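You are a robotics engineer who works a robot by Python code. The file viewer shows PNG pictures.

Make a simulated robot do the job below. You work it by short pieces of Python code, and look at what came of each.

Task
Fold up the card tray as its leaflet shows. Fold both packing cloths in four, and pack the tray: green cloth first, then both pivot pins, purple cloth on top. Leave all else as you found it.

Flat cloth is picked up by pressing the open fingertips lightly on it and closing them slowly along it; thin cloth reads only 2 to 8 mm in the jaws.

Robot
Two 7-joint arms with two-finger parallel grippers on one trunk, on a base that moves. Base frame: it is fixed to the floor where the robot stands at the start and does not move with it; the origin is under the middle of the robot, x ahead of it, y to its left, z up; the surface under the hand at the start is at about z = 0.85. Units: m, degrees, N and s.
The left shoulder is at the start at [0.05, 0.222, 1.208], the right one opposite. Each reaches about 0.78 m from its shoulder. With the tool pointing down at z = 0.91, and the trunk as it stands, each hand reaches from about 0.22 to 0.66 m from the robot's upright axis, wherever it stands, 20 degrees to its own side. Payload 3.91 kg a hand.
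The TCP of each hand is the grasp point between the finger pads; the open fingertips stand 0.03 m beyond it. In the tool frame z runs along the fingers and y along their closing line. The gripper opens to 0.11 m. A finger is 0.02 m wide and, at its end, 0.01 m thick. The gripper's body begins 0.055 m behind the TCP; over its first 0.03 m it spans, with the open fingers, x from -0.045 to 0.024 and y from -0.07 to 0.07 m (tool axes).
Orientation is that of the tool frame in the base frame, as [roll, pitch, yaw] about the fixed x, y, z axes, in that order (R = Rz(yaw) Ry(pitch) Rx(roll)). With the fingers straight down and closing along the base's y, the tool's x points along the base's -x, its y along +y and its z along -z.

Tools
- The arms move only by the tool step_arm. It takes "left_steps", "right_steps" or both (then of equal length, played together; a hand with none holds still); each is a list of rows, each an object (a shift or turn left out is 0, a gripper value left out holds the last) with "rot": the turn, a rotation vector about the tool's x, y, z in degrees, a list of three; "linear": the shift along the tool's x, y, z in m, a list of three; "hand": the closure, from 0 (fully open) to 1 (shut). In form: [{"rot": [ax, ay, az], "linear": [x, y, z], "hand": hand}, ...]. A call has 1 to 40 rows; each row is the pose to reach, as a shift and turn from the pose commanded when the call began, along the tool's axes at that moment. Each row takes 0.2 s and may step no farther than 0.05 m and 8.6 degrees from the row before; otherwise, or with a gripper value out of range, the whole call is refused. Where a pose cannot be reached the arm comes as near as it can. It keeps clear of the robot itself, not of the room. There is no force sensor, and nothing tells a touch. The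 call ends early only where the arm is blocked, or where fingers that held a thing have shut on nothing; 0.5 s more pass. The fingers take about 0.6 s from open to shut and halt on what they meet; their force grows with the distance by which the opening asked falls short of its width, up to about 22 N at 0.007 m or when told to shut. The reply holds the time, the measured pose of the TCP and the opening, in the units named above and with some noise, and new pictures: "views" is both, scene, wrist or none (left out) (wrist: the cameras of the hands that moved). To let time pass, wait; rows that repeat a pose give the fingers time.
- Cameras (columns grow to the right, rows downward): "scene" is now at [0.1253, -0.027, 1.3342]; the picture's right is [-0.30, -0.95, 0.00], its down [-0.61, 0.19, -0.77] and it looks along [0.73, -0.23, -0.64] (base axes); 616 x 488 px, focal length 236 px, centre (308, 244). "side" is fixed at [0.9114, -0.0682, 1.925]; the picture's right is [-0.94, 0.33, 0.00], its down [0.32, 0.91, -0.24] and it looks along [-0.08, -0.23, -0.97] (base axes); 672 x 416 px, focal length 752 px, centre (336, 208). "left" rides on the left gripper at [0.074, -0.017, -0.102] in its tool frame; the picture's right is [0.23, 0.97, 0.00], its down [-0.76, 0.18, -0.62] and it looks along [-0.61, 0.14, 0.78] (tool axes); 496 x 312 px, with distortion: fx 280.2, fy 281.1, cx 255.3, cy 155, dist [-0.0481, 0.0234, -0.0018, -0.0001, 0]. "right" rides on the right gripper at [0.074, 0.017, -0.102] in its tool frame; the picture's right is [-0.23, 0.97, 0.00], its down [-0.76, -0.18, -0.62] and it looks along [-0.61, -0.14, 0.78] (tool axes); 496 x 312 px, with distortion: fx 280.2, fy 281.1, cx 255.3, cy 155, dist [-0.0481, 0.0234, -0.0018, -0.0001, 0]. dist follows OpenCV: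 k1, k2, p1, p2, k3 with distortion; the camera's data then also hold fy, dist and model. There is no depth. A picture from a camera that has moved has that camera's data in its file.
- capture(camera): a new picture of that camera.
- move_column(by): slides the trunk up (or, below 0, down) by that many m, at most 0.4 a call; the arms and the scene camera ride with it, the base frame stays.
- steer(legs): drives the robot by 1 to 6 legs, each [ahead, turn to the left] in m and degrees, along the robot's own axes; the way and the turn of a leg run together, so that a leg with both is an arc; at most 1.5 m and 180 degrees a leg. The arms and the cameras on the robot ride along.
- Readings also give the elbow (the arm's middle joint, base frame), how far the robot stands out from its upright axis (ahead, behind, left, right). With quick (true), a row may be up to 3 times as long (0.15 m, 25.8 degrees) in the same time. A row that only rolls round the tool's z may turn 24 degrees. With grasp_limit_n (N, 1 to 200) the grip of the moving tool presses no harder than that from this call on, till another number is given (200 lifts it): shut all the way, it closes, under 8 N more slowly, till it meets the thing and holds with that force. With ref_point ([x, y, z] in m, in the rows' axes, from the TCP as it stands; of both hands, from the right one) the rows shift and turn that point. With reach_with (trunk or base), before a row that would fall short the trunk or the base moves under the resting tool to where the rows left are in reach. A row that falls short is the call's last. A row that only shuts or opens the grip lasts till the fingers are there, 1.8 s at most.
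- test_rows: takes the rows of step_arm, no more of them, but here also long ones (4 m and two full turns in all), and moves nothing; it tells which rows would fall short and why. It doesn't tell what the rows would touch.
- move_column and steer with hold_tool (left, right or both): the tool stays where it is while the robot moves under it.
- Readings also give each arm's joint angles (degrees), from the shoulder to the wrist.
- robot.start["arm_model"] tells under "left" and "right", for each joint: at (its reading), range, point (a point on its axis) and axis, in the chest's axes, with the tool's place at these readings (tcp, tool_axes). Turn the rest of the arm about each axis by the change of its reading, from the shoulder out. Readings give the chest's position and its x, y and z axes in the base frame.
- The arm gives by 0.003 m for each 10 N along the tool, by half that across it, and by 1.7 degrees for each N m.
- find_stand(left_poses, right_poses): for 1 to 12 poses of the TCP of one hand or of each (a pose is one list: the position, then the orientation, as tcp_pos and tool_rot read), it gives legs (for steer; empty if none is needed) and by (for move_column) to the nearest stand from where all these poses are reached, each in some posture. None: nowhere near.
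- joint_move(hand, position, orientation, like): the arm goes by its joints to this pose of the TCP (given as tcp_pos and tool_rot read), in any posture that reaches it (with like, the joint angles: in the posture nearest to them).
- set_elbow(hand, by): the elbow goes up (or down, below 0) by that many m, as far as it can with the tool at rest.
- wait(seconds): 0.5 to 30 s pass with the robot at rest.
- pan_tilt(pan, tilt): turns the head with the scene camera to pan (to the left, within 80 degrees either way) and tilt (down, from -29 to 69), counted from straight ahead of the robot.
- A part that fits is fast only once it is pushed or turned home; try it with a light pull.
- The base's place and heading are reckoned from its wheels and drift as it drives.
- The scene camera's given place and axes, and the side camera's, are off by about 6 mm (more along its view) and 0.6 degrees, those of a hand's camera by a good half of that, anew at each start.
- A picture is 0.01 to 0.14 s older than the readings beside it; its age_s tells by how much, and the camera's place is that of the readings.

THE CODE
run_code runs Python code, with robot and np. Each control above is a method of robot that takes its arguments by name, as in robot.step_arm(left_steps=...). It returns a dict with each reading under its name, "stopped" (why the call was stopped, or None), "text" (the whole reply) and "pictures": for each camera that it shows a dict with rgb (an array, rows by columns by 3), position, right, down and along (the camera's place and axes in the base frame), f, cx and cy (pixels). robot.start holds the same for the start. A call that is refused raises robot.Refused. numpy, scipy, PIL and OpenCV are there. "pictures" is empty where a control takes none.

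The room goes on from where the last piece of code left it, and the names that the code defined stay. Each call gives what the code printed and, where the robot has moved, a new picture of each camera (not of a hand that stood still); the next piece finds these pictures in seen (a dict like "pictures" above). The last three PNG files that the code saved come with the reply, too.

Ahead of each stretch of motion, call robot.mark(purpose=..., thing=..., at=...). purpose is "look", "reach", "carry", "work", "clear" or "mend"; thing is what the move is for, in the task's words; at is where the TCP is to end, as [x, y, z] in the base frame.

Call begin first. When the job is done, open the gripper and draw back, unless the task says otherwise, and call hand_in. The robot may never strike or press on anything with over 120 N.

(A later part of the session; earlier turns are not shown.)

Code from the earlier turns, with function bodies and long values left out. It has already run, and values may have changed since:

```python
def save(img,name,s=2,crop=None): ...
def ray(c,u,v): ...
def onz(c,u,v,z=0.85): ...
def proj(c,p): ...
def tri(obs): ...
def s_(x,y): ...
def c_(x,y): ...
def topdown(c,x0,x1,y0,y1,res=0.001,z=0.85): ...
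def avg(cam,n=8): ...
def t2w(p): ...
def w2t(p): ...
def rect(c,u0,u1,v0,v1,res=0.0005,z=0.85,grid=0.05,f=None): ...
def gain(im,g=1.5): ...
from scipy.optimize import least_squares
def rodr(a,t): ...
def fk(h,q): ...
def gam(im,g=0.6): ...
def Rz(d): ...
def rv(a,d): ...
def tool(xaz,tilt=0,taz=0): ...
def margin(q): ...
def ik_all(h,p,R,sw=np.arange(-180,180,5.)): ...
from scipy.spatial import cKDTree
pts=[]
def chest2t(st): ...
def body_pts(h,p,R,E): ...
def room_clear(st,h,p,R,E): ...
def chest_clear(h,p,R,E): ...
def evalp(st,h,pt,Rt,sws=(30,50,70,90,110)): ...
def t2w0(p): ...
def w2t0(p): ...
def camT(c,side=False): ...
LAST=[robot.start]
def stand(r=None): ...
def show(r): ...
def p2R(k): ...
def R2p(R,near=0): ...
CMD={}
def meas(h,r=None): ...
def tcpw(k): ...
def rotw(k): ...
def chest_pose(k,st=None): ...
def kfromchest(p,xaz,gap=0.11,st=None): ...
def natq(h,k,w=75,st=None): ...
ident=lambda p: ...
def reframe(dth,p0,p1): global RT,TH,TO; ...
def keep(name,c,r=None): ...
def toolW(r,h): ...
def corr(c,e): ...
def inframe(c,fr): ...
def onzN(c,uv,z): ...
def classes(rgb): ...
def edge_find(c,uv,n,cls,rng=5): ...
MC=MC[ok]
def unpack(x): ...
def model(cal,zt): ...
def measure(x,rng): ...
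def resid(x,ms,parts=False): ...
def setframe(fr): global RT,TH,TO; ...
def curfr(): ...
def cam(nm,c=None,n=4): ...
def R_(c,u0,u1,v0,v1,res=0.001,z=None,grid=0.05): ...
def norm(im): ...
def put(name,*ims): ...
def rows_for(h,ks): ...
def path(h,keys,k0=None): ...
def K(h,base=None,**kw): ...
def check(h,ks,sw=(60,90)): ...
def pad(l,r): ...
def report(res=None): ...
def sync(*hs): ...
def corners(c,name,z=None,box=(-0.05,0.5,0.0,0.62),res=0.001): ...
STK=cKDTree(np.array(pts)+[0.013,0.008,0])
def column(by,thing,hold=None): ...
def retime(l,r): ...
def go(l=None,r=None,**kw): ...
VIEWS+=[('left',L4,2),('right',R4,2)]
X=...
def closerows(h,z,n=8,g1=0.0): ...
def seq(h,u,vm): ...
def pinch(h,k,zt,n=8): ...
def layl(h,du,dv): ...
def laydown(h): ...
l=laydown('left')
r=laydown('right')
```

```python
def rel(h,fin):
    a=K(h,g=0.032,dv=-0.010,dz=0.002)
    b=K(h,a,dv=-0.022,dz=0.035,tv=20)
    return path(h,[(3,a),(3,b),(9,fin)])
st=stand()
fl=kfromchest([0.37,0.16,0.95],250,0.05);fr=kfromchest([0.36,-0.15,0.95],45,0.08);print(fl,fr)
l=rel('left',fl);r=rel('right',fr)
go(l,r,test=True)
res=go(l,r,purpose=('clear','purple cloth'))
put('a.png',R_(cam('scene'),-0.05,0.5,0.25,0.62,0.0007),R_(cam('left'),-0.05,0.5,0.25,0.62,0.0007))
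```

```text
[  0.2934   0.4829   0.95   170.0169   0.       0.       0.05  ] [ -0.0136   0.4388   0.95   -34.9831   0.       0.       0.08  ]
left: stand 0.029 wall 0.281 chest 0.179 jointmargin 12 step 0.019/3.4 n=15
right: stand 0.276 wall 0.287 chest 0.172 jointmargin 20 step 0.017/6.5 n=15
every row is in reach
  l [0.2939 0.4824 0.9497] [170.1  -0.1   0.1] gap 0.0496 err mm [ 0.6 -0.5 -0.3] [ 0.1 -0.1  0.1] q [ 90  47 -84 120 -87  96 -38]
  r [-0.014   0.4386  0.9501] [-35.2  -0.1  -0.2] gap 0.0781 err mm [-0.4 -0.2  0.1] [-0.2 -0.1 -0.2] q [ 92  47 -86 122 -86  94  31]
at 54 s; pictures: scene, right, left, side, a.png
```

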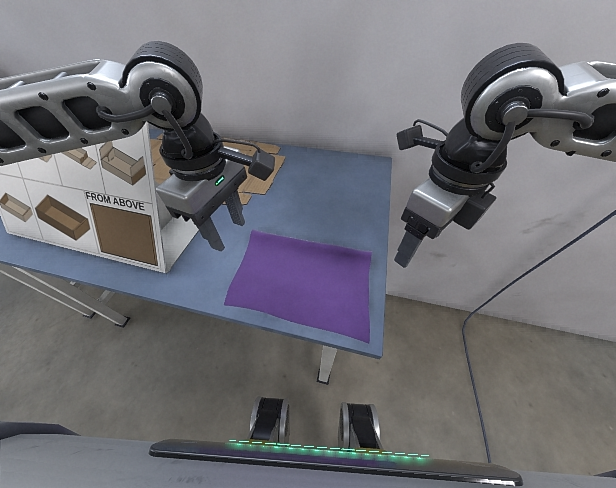

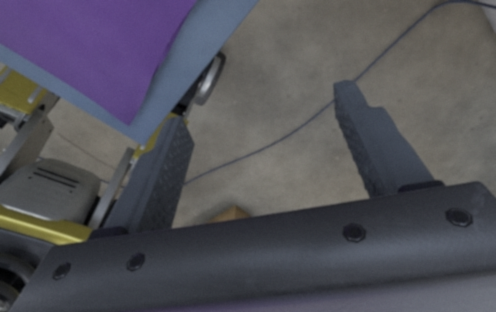

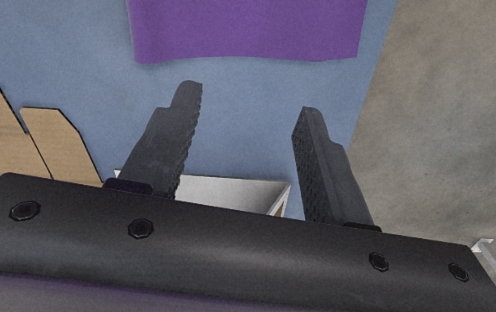

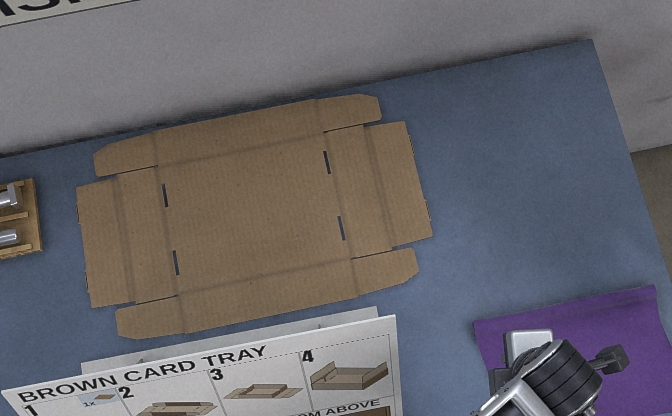

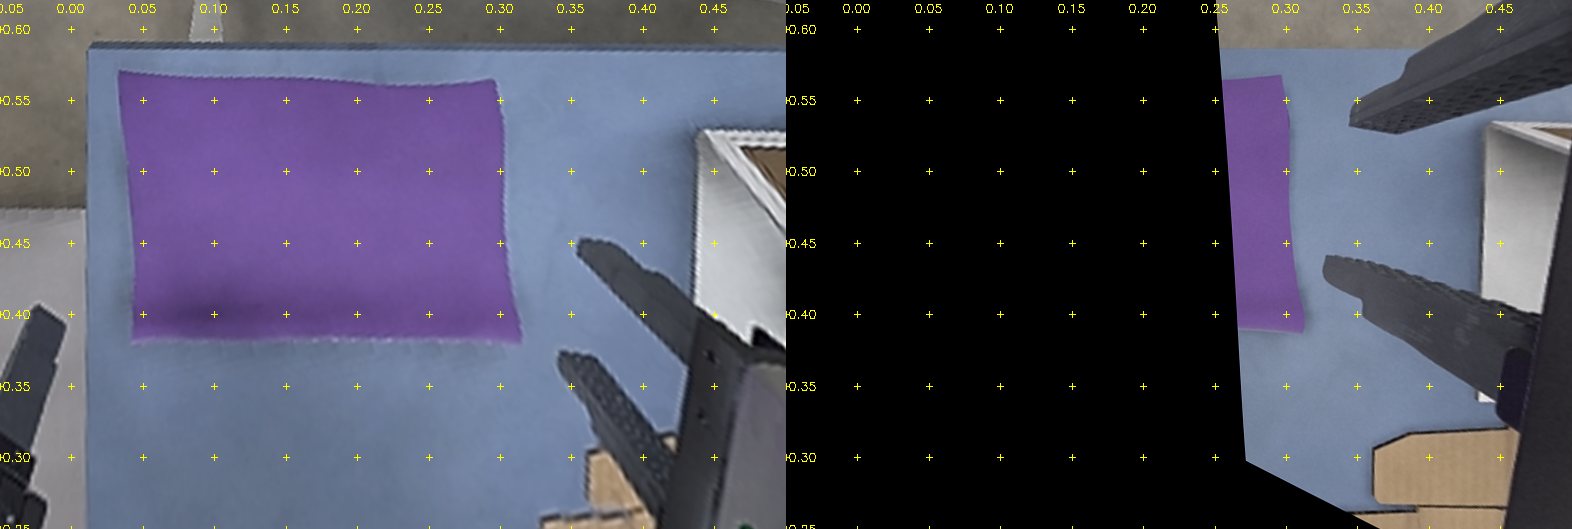

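```python
def simlegs(legs,st=None,dz=0,verbose=True):
    st=np.array(st or stand());st[3]+=dz;r=LAST[0];B=[];rad=[]
    for h in['left','right']:
        p,R,pts_,_=fk(h,r[h+'_joint angles']);b,ra=body_pts(h,p,R,pts_[3]);B.append(b);rad.append(ra)
    B=np.vstack(B);rad=np.concatenate(rad);w=[9,9,9,9]
    for d,t in legs:
        for i in range(40):
            hd=np.radians(st[2]+t/80);st[0]+=d/40*np.cos(hd);st[1]+=d/40*np.sin(hd);st[2]+=t/40
            Rc,tc=chest2t(st);Q=B@Rc.T+tc
            w[0]=min(w[0],(STK.query(Q)[0]-rad).min());w[1]=min(w[1],(Q[:,1]+0.015-rad).min())
            w[2]=min(w[2],min(np.linalg.norm(np.maximum(np.abs(st[:2]-c)-0.022,0)) for c in LEGS))
            w[3]=min(w[3],np.linalg.norm(np.maximum(np.abs(st[:2]-[0.64,0.295])-[0.63,0.29],0)))
        if verbose: print(' ->',np.round(st,3))
    print('stand %.3f wall %.3f leg %.3f top %.3f'%tuple(w));return st
c=cam('scene');print(onzN(c,[(323,381)],0.0),onzN(c,[(127,324)],0.0))
LEGS=[np.array([0.096,0.488]),np.array([1.19,0.488])]
legs=[[-0.06,-100],[0.47,70],[0.02,85]]
simlegs(legs,dz=0.05)
for st in[(-0.225,0.59,-25,1.19),(-0.23,0.56,-22,1.19)]:
    for h,k in[('right',[0.385,0.17,0.86,-15,43,-12,0]),('right',[0.03,0.18,0.86,-15,15,-4,0]),('right',[0.17,0.17,0.85,0,0,0,0]),('right',[0.275,0.27,0.85,90,0,0,0]),('right',[0.07,0.27,0.85,90,0,0,0]),('right',[0.07,0.27,0.95,90,0,0,0]),('left',[0.17,0.28,0.85,180,0,0,0]),('left',[0.17,0.28,0.85,0,0,0,0]),('left',[0.07,0.27,0.85,90,0,0,0]),('left',[0.2,0.31,0.85,180,0,-30,0])]:
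        R=p2R(k);print(h,k[:6],evalp(st,h,np.array(k[:3])-0.03*R[:,2],R,(45,70,95)))
```

```text
[[0.0858 0.5175 0.    ]] [[1.1642 0.5015 0.    ]]
 -> [   0.106    0.86  -179.983    1.188]
 -> [  -0.256    0.607 -109.983    1.188]
 -> [ -0.249   0.59  -24.983   1.188]
stand 0.058 wall 0.051 leg 0.311 top 0.236
right [0.385, 0.17, 0.86, -15, 43, -12] xy(0.71,-0.13) q4=42 q7=39 ch192 | 45:m 12 s 204 w 135 | 70:m 27 s 204 w 135 | 95:m 36 s 204 w 135
right [0.03, 0.18, 0.86, -15, 15, -4] xy(0.40,-0.27) q4=121 q7=49 ch209 | 45:m 15 s 413 w 132 | 70:m 22 s 413 w  73 | 95:m 22 s 413 w  40
right [0.17, 0.17, 0.85, 0, 0, 0] xy(0.54,-0.21) q4=70 q7=13 ch235 | 45:m 12 s 285 w 111 | 70:m 24 s 285 w 107 | 95:m 39 s 285 w  93
right [0.275, 0.27, 0.85, 90, 0, 0] xy(0.59,-0.08) q4=35 q7=-81 ch180 | 45:m 21 s 142 w 238 | 70:m 25 s 142 w 221 | 95:m 25 s 142 w 216
right [0.07, 0.27, 0.85, 90, 0, 0] xy(0.40,-0.17) q4=107 q7=-48 ch213 | 45:m  3 s 322 w 145 | 70:m 20 s 322 w  88 | 95:m 36 s 322 w  67
right [0.07, 0.27, 0.95, 90, 0, 0] xy(0.40,-0.17) q4=112 q7=-48 ch214 | 45:m -9 s 303 w 128 | 70:m 10 s 303 w  75 | 95:m 30 s 303 w  61
left [0.17, 0.28, 0.85, 180, 0, 0] xy(0.49,-0.11) q4=38 q7=-97 ch149 | 45:m  2 s 236 w 221 | 70:m  5 s 233 w 221 | 95:m  5 s 232 w 221
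left [0.17, 0.28, 0.85, 0, 0, 0] xy(0.49,-0.11) q4=38 q7=82 ch149 | 45:m  2 s 201 w 222 | 70:m  5 s 201 w 222 | 95:m  5 s 201 w 222
left [0.07, 0.27, 0.85, 90, 0, 0] xy(0.40,-0.17) q4=55 q7=-168 ch146 | 45:m -5 s 317 w 245 | 70:m  0 s 302 w 245 | 95:m  2 s 297 w 245
left [0.2, 0.31, 0.85, 180, 0, -30] xy(0.50,-0.06) q4=79 q7=-85 ch197 | 45:m 31 s 186 w 313 | 70:m 36 s 186 w 313 | 95:m 36 s 186 w 313
right [0.385, 0.17, 0.86, -15, 43, -12] xy(0.70,-0.13) q4=50 q7=51 ch199 | 45:m  7 s 204 w 135 | 70:m 21 s 204 w 135 | 95:m 34 s 204 w 135
right [0.03, 0.18, 0.86, -15, 15, -4] xy(0.38,-0.26) q4=125 q7=56 ch187 | 45:m 13 s 413 w 110 | 70:m 18 s 413 w  41 | 95:m 18 s 413 w   8
right [0.17, 0.17, 0.85, 0, 0, 0] xy(0.52,-0.21) q4=77 q7=19 ch240 | 45:m 10 s 285 w 111 | 70:m 23 s 285 w  76 | 95:m 39 s 285 w  61
right [0.275, 0.27, 0.85, 90, 0, 0] xy(0.58,-0.08) q4=43 q7=-74 ch186 | 45:m 21 s 142 w 208 | 70:m 28 s 142 w 187 | 95:m 29 s 142 w 181
right [0.07, 0.27, 0.85, 90, 0, 0] xy(0.39,-0.16) q4=111 q7=-41 ch195 | 45:m  2 s 322 w 119 | 70:m 19 s 322 w  61 | 95:m 32 s 322 w  42
right [0.07, 0.27, 0.95, 90, 0, 0] xy(0.39,-0.16) q4=116 q7=-41 ch195 | 45:m-10 s 303 w 105 | 70:m  9 s 303 w  50 | 95:m 27 s 303 w  36
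left [0.17, 0.28, 0.85, 180, 0, 0] xy(0.48,-0.11) q4=46 q7=-95 ch156 | 45:m  5 s 236 w 222 | 70:m  8 s 232 w 222 | 95:m  8 s 230 w 222
left [0.17, 0.28, 0.85, 0, 0, 0] xy(0.48,-0.11) q4=46 q7=84 ch156 | 45:m  5 s 201 w 222 | 70:m  8 s 201 w 222 | 95:m  8 s 201 w 222
left [0.07, 0.27, 0.85, 90, 0, 0] xy(0.39,-0.16) q4=62 q7=-166 ch152 | 45:m -5 s 316 w 245 | 70:m  2 s 298 w 245 | 95:m  5 s 293 w 245
left [0.2, 0.31, 0.85, 180, 0, -30] xy(0.49,-0.06) q4=81 q7=-88 ch200 | 45:m 32 s 186 w 313 | 70:m 38 s 186 w 313 | 95:m 38 s 186 w 313
at 54 s; pictures: none, as the robot has not moved
```

```python
column(0.05,"card tray blank")
def drive(legs,thing,purpose='reach'):
    e=simlegs(legs,verbose=False);p,R=chest_pose(CMD['right']);Rc,tc=chest2t(e)
    robot.mark(purpose=purpose,thing=thing,at=[float(x) for x in t2w(Rc@p+tc)])
    h0=stand()[2];r=robot.steer(legs=legs);LAST[0]=r;dh=(stand()[2]-h0+180)%360-180
    for h in CMD: CMD[h][3]+=dh
    sync();print(r['stopped'],np.round(stand(),3));return r
r=drive([[-0.06,-100],[0.47,70],[0.02,82]],"card tray blank")
r=robot.pan_tilt(pan=-10,tilt=52);LAST[0]=r
put('a.png',R_(cam('scene'),-0.05,0.9,-0.03,0.62,0.001))
```

```text
None (np.float64(0.07167192153674976), np.float64(0.8193476029007203), np.float64(-79.98307373526441), np.float64(1.1884))
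  l [0.2939 0.4823 0.9988] [170.   -0.1   0.2] gap 0.0496 err mm [0. 0. 0.] [0. 0. 0.] q [ 90  47 -84 120 -87  96 -38]
  r [-0.0141  0.4385  0.9997] [-35.1  -0.1  -0. ] gap 0.0781 err mm [0. 0. 0.] [0. 0. 0.] q [ 92  47 -86 122 -86  94  31]
stand 0.058 wall 0.050 leg 0.311 top 0.236
None [ -0.262   0.603 -29.083   1.188]
at 67 s; pictures: scene, right, left, side, a.png
```

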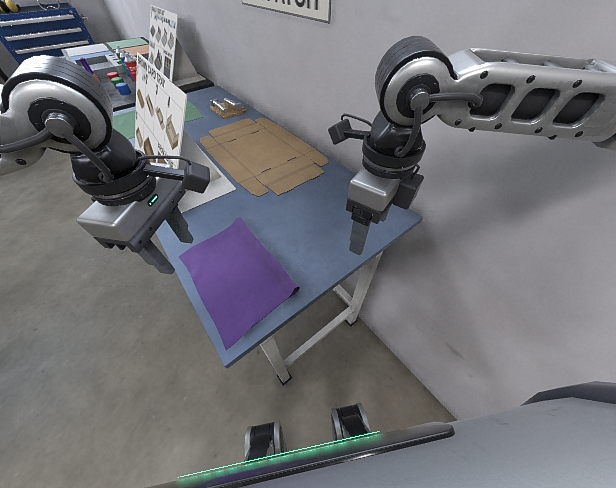

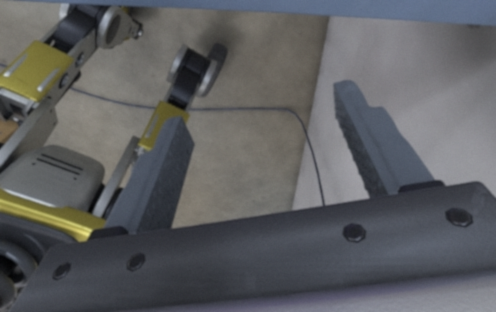

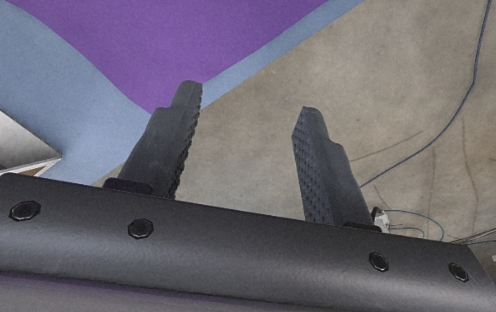

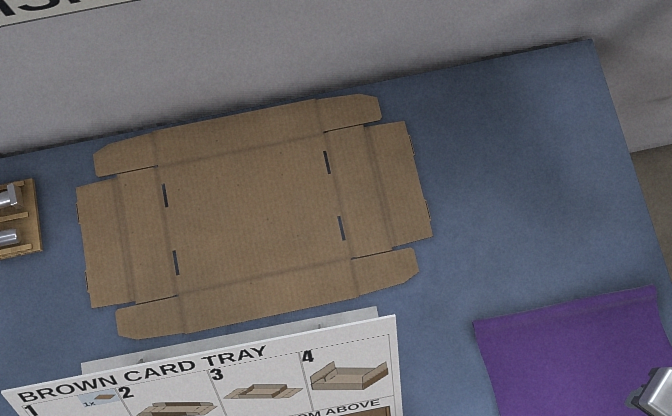

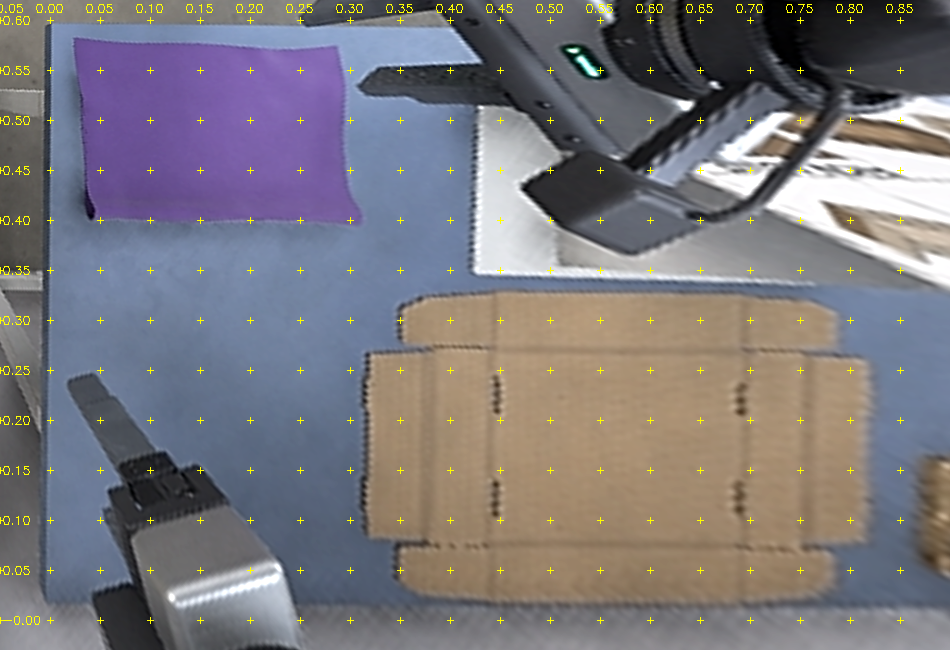

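```python
r=drive([[0.028,0]],"card tray blank")
C5=avg('scene',8)
_measure=measure
def measure(x,rng):
    out=_measure(x,rng)
    for j,(nm,c,i) in enumerate(VIEWS):
        if i>=3:
            k=MC[out[j][0]]=='card';out[j]=tuple(a[k] for a in out[j])
    return out
reframe(0.2,(0.317,0.268),(0.326,0.260))
VIEWS.append(('scene',C5,3));X=np.r_[X,curfr()]
ZT=0.850
_resid=resid
def resid(x,ms,parts=False):
    R=_resid(x,ms,parts)
    return R if parts else np.r_[R,(x[24]-0.8498)/0.0003]
for rng in(7,5,3):
    ms=measure(X,rng);X=least_squares(resid,X,args=(ms,),x_scale='jac').x
    print(rng,[(len(e),round(float(np.sqrt(np.mean(e**2))),2)) for e in resid(X,ms,True) if len(e)])
print(X[:24].reshape(4,6),X[24],X[25:])
CAL,_,FRS=unpack(X);setframe(FRS[3]);sync();print(stand());report()
put('a.png',R_(cam('scene',C5),-0.05,0.9,-0.03,0.62,0.001))
put('b.png',R_(cam('side'),0.3,0.86,-0.02,0.36,0.0004,0.852,0.02))
```

```text
stand 0.229 wall 0.051 leg 0.321 top 0.247
None [ -0.237   0.59  -28.983   1.188]
7 [(72, 0.21), (96, 0.28), (27, 0.67), (23, 0.32), (52, 0.16), (78, 0.16), (76, 0.25), (97, 0.34), (32, 0.76), (22, 0.24), (40, 0.24), (8, 1.24), (8, 1.35)]
5 [(77, 0.2), (99, 0.28), (27, 0.69), (23, 0.21), (52, 0.16), (77, 0.16), (78, 0.24), (99, 0.33), (38, 0.55), (25, 1.06), (42, 0.18), (8, 1.27), (8, 1.34)]
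3 [(83, 0.19), (111, 0.27), (27, 0.73), (25, 0.2), (59, 0.15), (80, 0.15), (83, 0.26), (102, 0.26), (38, 0.6), (23, 0.23), (48, 0.17), (8, 1.27), (8, 1.34)]
[[ 1.8849  5.53    6.0626 -0.0223 -0.3621  0.4001]
 [-1.2008 -6.3165 -4.4451  0.0373 -0.7083  0.1478]
 [ 2.2376 -1.7671  6.663  -0.3013  0.2833 -0.5383]
 [-2.0971 -2.4981  2.9427 -0.1172  0.2767  0.1979]] 0.8496181249883401 [  0.3137  -0.4357  -9.8016   0.3138  -0.4353  -9.8649   0.3013  -0.423  -10.2291]
(np.float64(-0.22798722173396016), np.float64(0.5761688328214934), np.float64(-28.570883970159333), np.float64(1.1883))
  l [0.1739 0.5371 0.9993] [221.2   0.    0.1] gap 0.0496 err mm [0. 0. 0.] [0. 0. 0.] q [ 90  47 -83 120 -87  96 -37]
  r [0.0133 0.2698 0.9997] [15.9 -0.2 -0.2] gap 0.0781 err mm [0. 0. 0.] [0. 0. 0.] q [ 92  47 -86 122 -86  94  31]
at 68 s; pictures: scene, right, left, side, a.png, b.png
```

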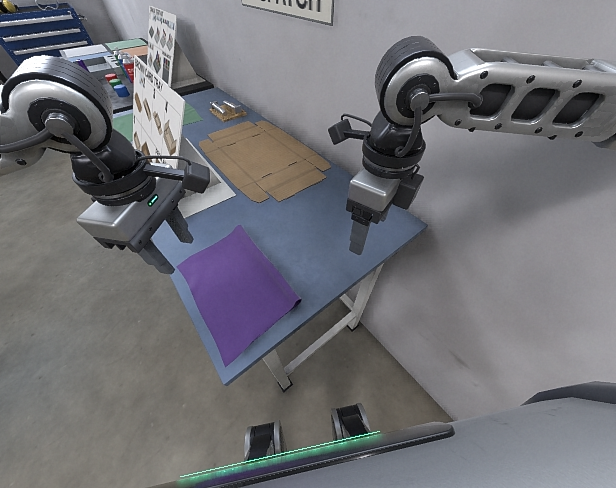

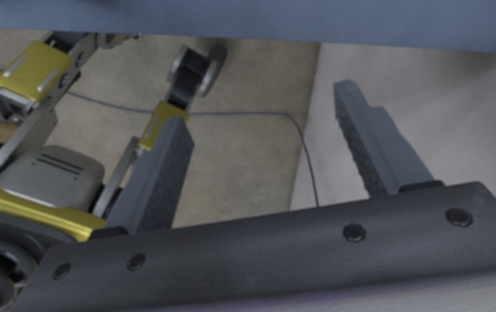

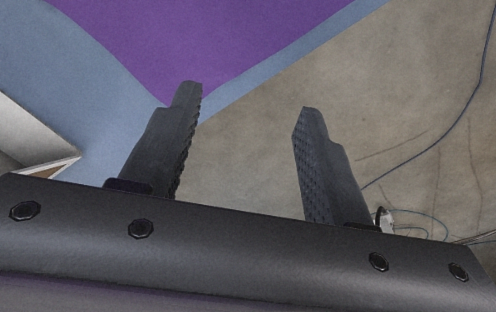

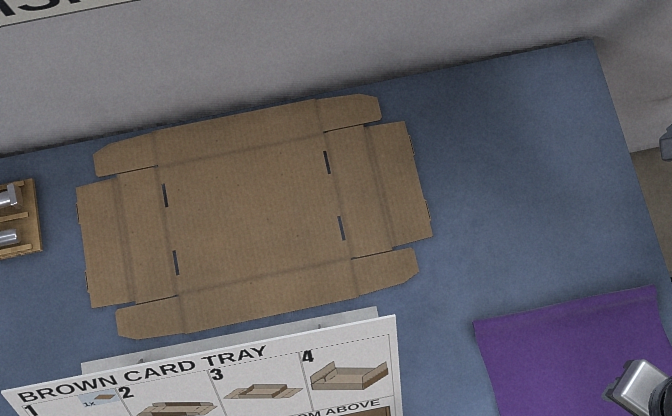

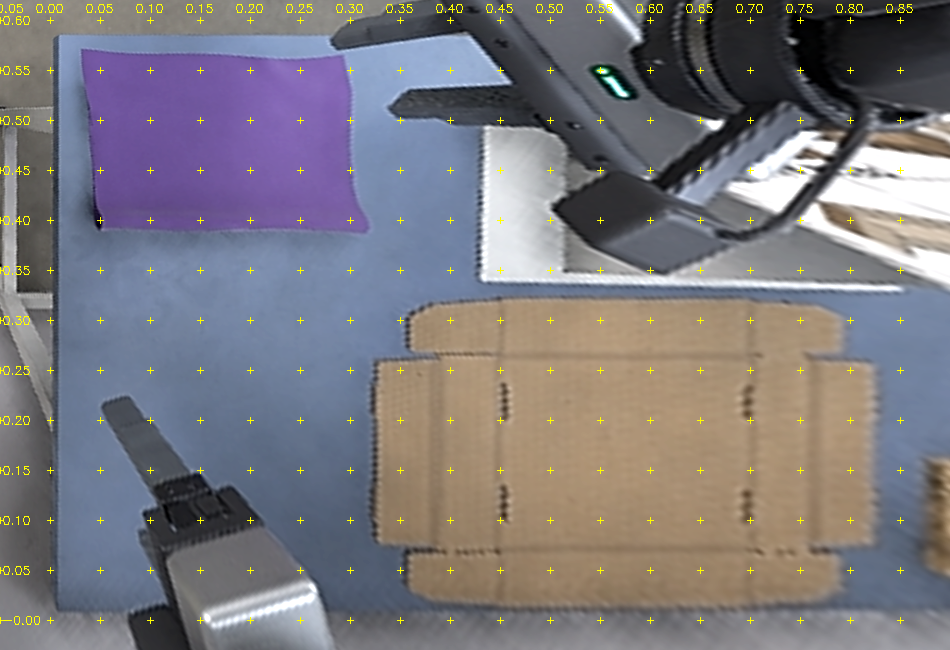

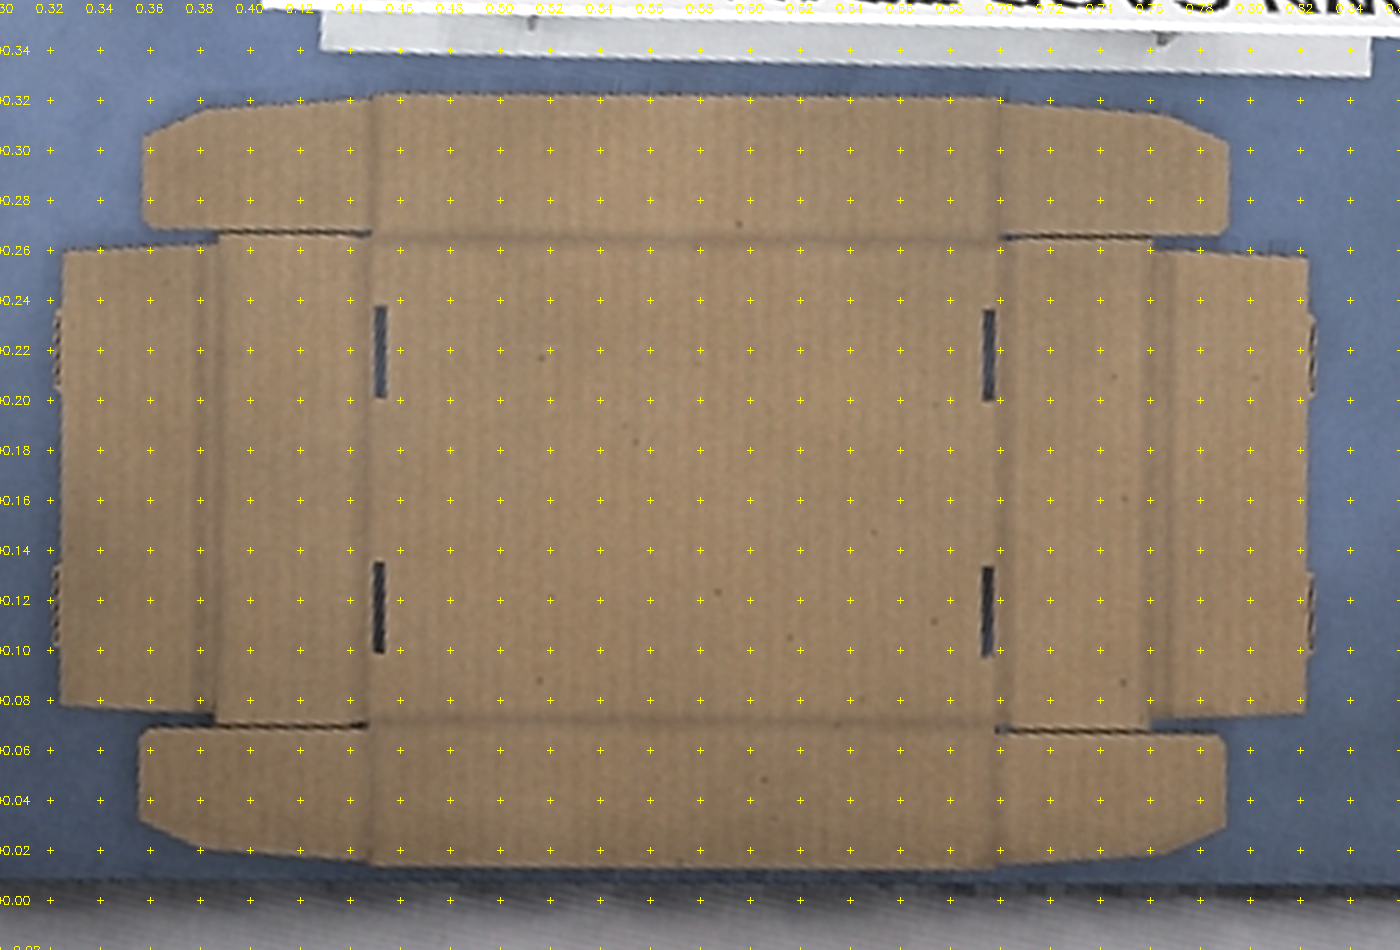

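```python
STK=cKDTree(np.array(pts)+[0.010,0.006,0])
def at(k,cx=0,sy=0,t=0):
    """k[:3] is the place of the tool point (cx, sy*(gap/2+t), tip); returns the pose of the tips' middle"""
    k=np.array(k,float)
    if k.ndim==2: return np.array([at(x,cx,sy,t) for x in k])
    k[:3]=k[:3]-p2R(k)@np.array([cx,sy*(k[6]/2+t),0]);return k
def unat(k,cx=0,sy=0,t=0): return at(k,-cx,-sy,t)
def lean(u,v,z,a,tilt,g,az=None):
    az=a if az is None else az;return np.array([u,v,z,a,tilt*np.cos(np.radians(az)),tilt*np.sin(np.radians(az)),g])
def hand_cloud(h,k):
    R=p2R(k);p=np.array(k[:3])-0.03*R[:,2];s=1 if h=='left' else -1;g=k[6]/2
    Q=[[x,y,z] for x in(-.045,-.01,.024) for y in np.linspace(-.07,.07,9) for z in(-.055,-.085,-.12)]
    Q+=[[.047*np.cos(a),.047*np.sin(a),z] for a in np.arange(0,6.28,.5) for z in(-.13,-.16,-.19,-.22,-.24)]
    Q+=[[x,-s*0.02+y,z] for x in(.05,.075,.105) for y in(-.02,0,.02) for z in(-.095,-.115,-.135)]
    Q+=[[x,sg*(g+t),z] for x in(-.01,.01) for sg in(-1,1) for z in np.linspace(.03,-.055,8) for t in(0,.01 if z>0.005 else .017)]
    return np.array(Q)@R.T+p
def hands_gap(l,r):
    l=np.atleast_2d(CMD['left'] if l is None else l);r=np.atleast_2d(CMD['right'] if r is None else r);l,r=pad(l,r)
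    return min(cKDTree(hand_cloud('left',a)).query(hand_cloud('right',b))[0].min() for a,b in zip(l,r))
CMD['right'][6]=0.078
k1=at(lean(0.367,0.1675,0.858,0,42,0.08),-0.01)
r=path('right',[(7,lean(0.25,0.20,0.915,3,28,0.08,0)),(5,k1)])
go(None,r,test=True);print(hands_gap(None,r))
k2=at(lean(0.367,0.1675,0.850,0,42,0.08),-0.01)
r=np.vstack([r,path('right',[(3,k2)],k1)])
res=go(None,r,purpose=('reach','card tray blank'));print(w2t(res['right_elbow']))
```

```text
right: stand 0.224 wall 0.043 chest 0.171 jointmargin 23 step 0.043/5.4 n=13
every row is in reach
0.1255554687047819
  l [0.1732 0.5374 0.9998] [221.2   0.1   0.1] gap 0.0496 err mm [-0.6  0.3  0.5] [-0.   0.1 -0.1] q [ 90  47 -83 120 -87  96 -37]
  r [0.3744 0.1675 0.859 ] [-0.  42.1  0.1] gap 0.0784 err mm [-0.1 -0.   2.3] [-0.   0.1  0.1] q [  70    6  -79   29 -101   36   -9]
[-0.0499  0.2125  1.091 ]
at 72 s; pictures: scene, right, side
```

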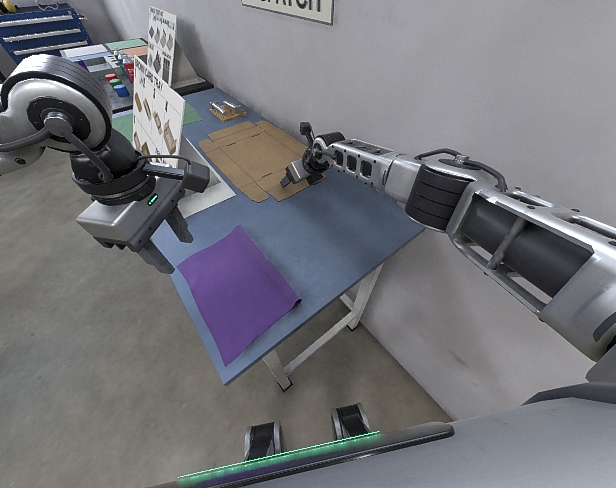

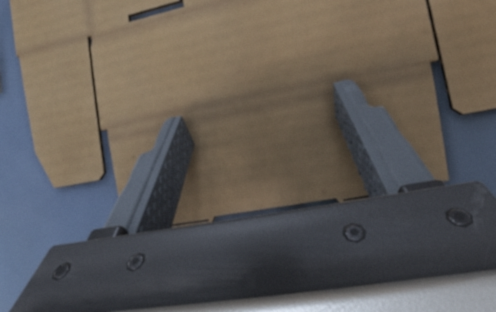

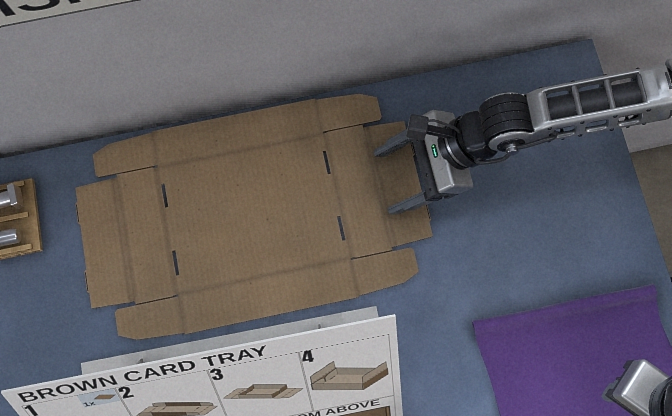

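```python
k0=unat(CMD['right'],-0.01)
r=at(path('right',[(3,lean(0.325,0.168,0.8502,0,38,0.08)),(9,lean(0.075,0.172,0.8502,0,10,0.08)),(3,lean(0.035,0.173,0.8502,0,6,0.08))],k0),-0.01)
go(None,r,test=True)
res=go(None,r,purpose=('carry','card tray blank'));print(w2t(res['right_elbow']))
put('a.png',R_(cam('side'),-0.05,0.6,-0.02,0.45,0.0005,0.852))
```

```text
right: stand 0.234 wall 0.038 chest 0.171 jointmargin 32 step 0.031/3.8 n=15
every row is in reach
  l [0.1735 0.5372 0.9997] [221.2   0.    0.1] gap 0.0496 err mm [-0.3  0.1  0.4] [0. 0. 0.] q [ 90  47 -83 120 -87  96 -37]
  r [0.0444 0.1727 0.8513] [0.  6.  0.1] gap 0.0781 err mm [-0.6 -0.3  0. ] [ 0.  -0.   0.1] q [  74   54  -92  106 -106   73   26]
[-0.2403  0.0684  1.134 ]
at 75 s; pictures: scene, right, side, a.png
```

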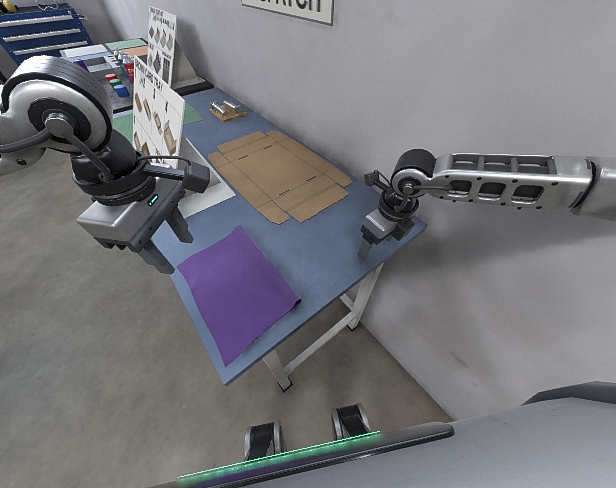

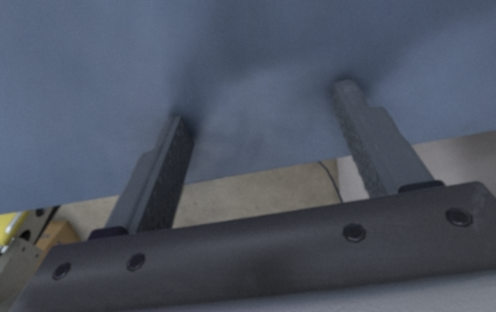

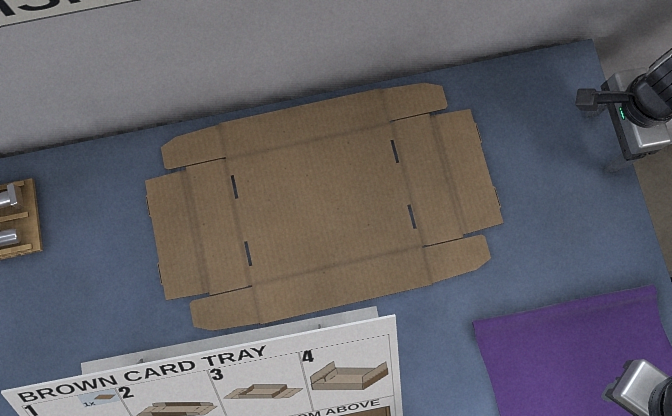

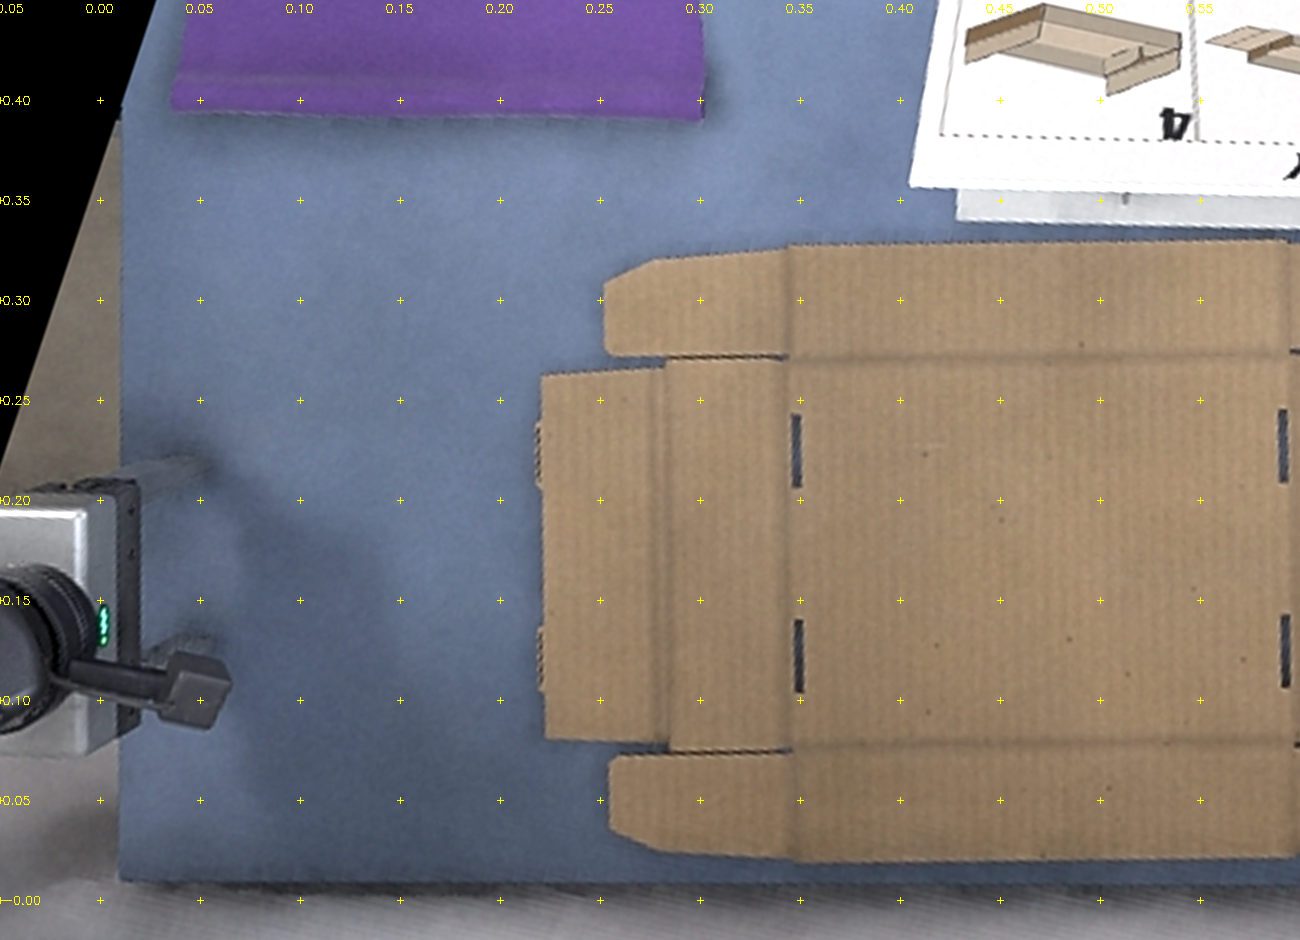

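```python
k1=at(lean(0.372,0.175,0.857,0,42,0.08),-0.01);k2=at(lean(0.372,0.175,0.8485,0,42,0.08),-0.01)
r=path('right',[(3,lean(0.08,0.174,0.885,0,10,0.08)),(7,lean(0.33,0.175,0.885,0,38,0.08)),(3,k1),(3,k2)])
res=go(None,r,purpose=('mend','card tray blank'));print(w2t(res['right_elbow']))
r=path('right',[(6,K('right',du=-0.06))])
res=go(None,r,purpose=('carry','card tray blank'));print(w2t(res['right_elbow']))
put('a.png',R_(cam('side'),-0.05,0.6,-0.02,0.45,0.0005,0.852))
```

```text
l [0.1729 0.5375 1.    ] [221.1   0.1   0.1] gap 0.0496 err mm [-1.   0.4  0.7] [-0.1  0.1 -0.1] q [ 90  47 -83 120 -87  96 -37]
  r [0.3792 0.175  0.859 ] [ 0.2 42.2  0.2] gap 0.0784 err mm [-0.2  0.   3.8] [0.2 0.2 0.2] q [  70    4  -78   26 -101   35  -11]
[-0.0436  0.2228  1.092 ]
  l [0.1735 0.5375 0.9997] [221.2   0.1   0.1] gap 0.0496 err mm [-0.3  0.4  0.4] [-0.   0.1 -0.1] q [ 90  47 -83 120 -87  96 -37]
  r [0.321  0.1753 0.8593] [ 0.  42.7  0. ] gap 0.0781 err mm [1.5 0.3 4.1] [0.  0.7 0. ] q [  68   23  -84   61 -117   36   16]
[-0.108   0.1461  1.087 ]
at 80 s; pictures: scene, right, side, a.png
```

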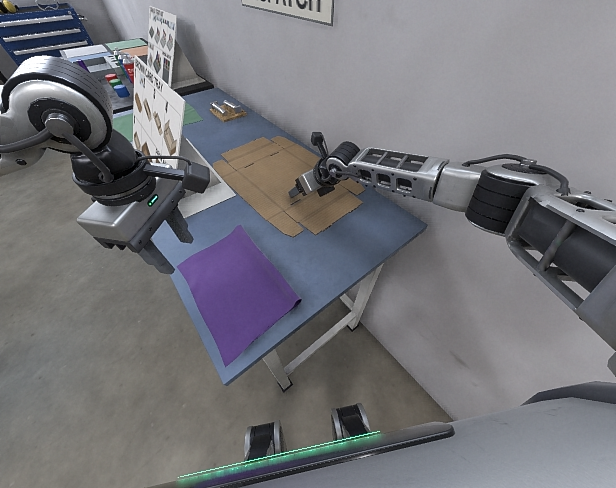

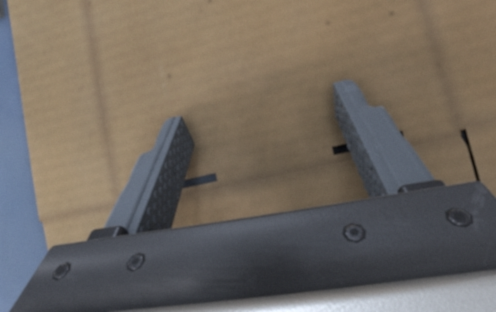

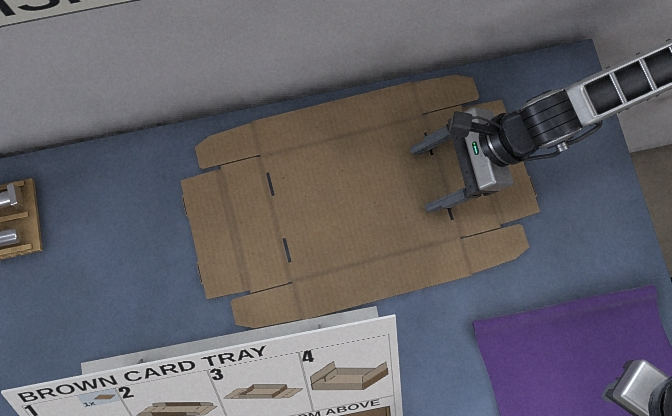

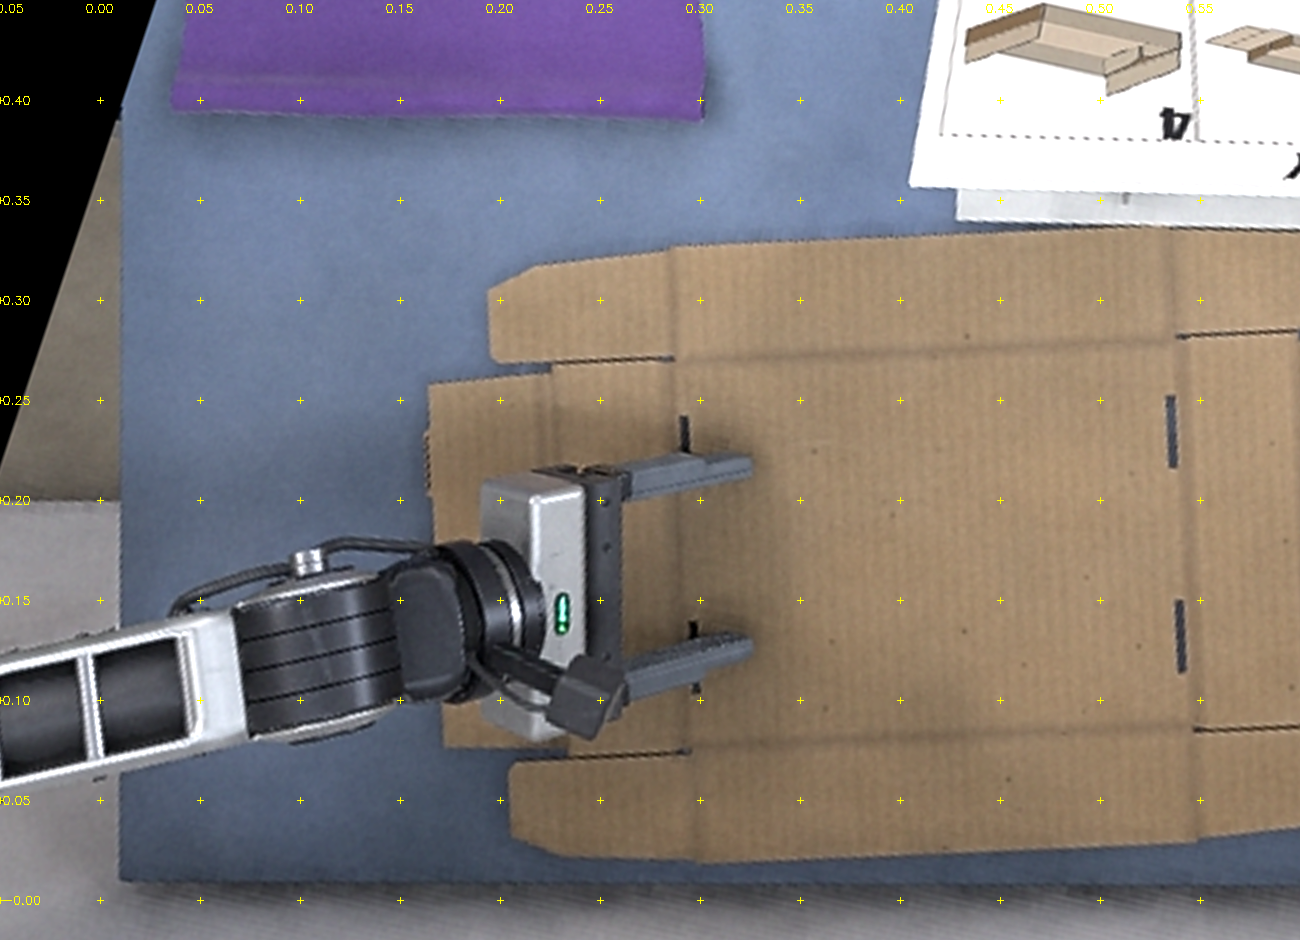

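```python
robot.mark(purpose="carry",thing="card tray blank",at=tcpw(CMD['right']))
res=robot.set_elbow(hand='right',by=-0.045);LAST[0]=res;report();print(w2t(res['right_elbow']))
k0=unat(CMD['right'],-0.01)
r=at(path('right',[(4,lean(0.275,0.173,0.8485,-2,42,0.08)),(12,lean(0.11,0.174,0.8485,-3,42,0.08)),(4,lean(0.075,0.175,0.8485,-3,42,0.08))],k0),-0.01)
go(None,r,test=True)
res=go(None,r,purpose=('carry','card tray blank'));print(w2t(res['right_elbow']))
put('a.png',R_(cam('side'),-0.1,0.55,-0.02,0.45,0.0005,0.852))
```

```text
l [0.1732 0.5374 0.9998] [221.2   0.1   0.1] gap 0.0496 err mm [-0.6  0.3  0.5] [-0.   0.1 -0.1] q [ 90  47 -83 120 -87  96 -37]
  r [0.3198 0.1752 0.8591] [ 0.1 42.5  0.1] gap 0.0781 err mm [0.3 0.2 3.9] [0.1 0.5 0.1] q [  59   20  -64   61 -128   45    8]
[-0.116  0.162  1.047]
right: stand 0.253 wall 0.041 chest 0.178 jointmargin 21 step 0.015/0.7 n=20
every row is in reach
  l [0.1735 0.5375 0.9996] [221.2   0.1   0.1] gap 0.0496 err mm [-0.3  0.4  0.3] [-0.   0.1 -0.1] q [ 90  47 -83 120 -87  96 -37]
  r [0.0844 0.1754 0.8591] [-3.1 42.7 -2. ] gap 0.0781 err mm [2.  0.8 3.9] [-0.1  0.7  0.2] q [  32   62  -58  119 -145   46   36]
[-0.3345  0.089   1.064 ]
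at 85 s; pictures: scene, right, side, a.png
```

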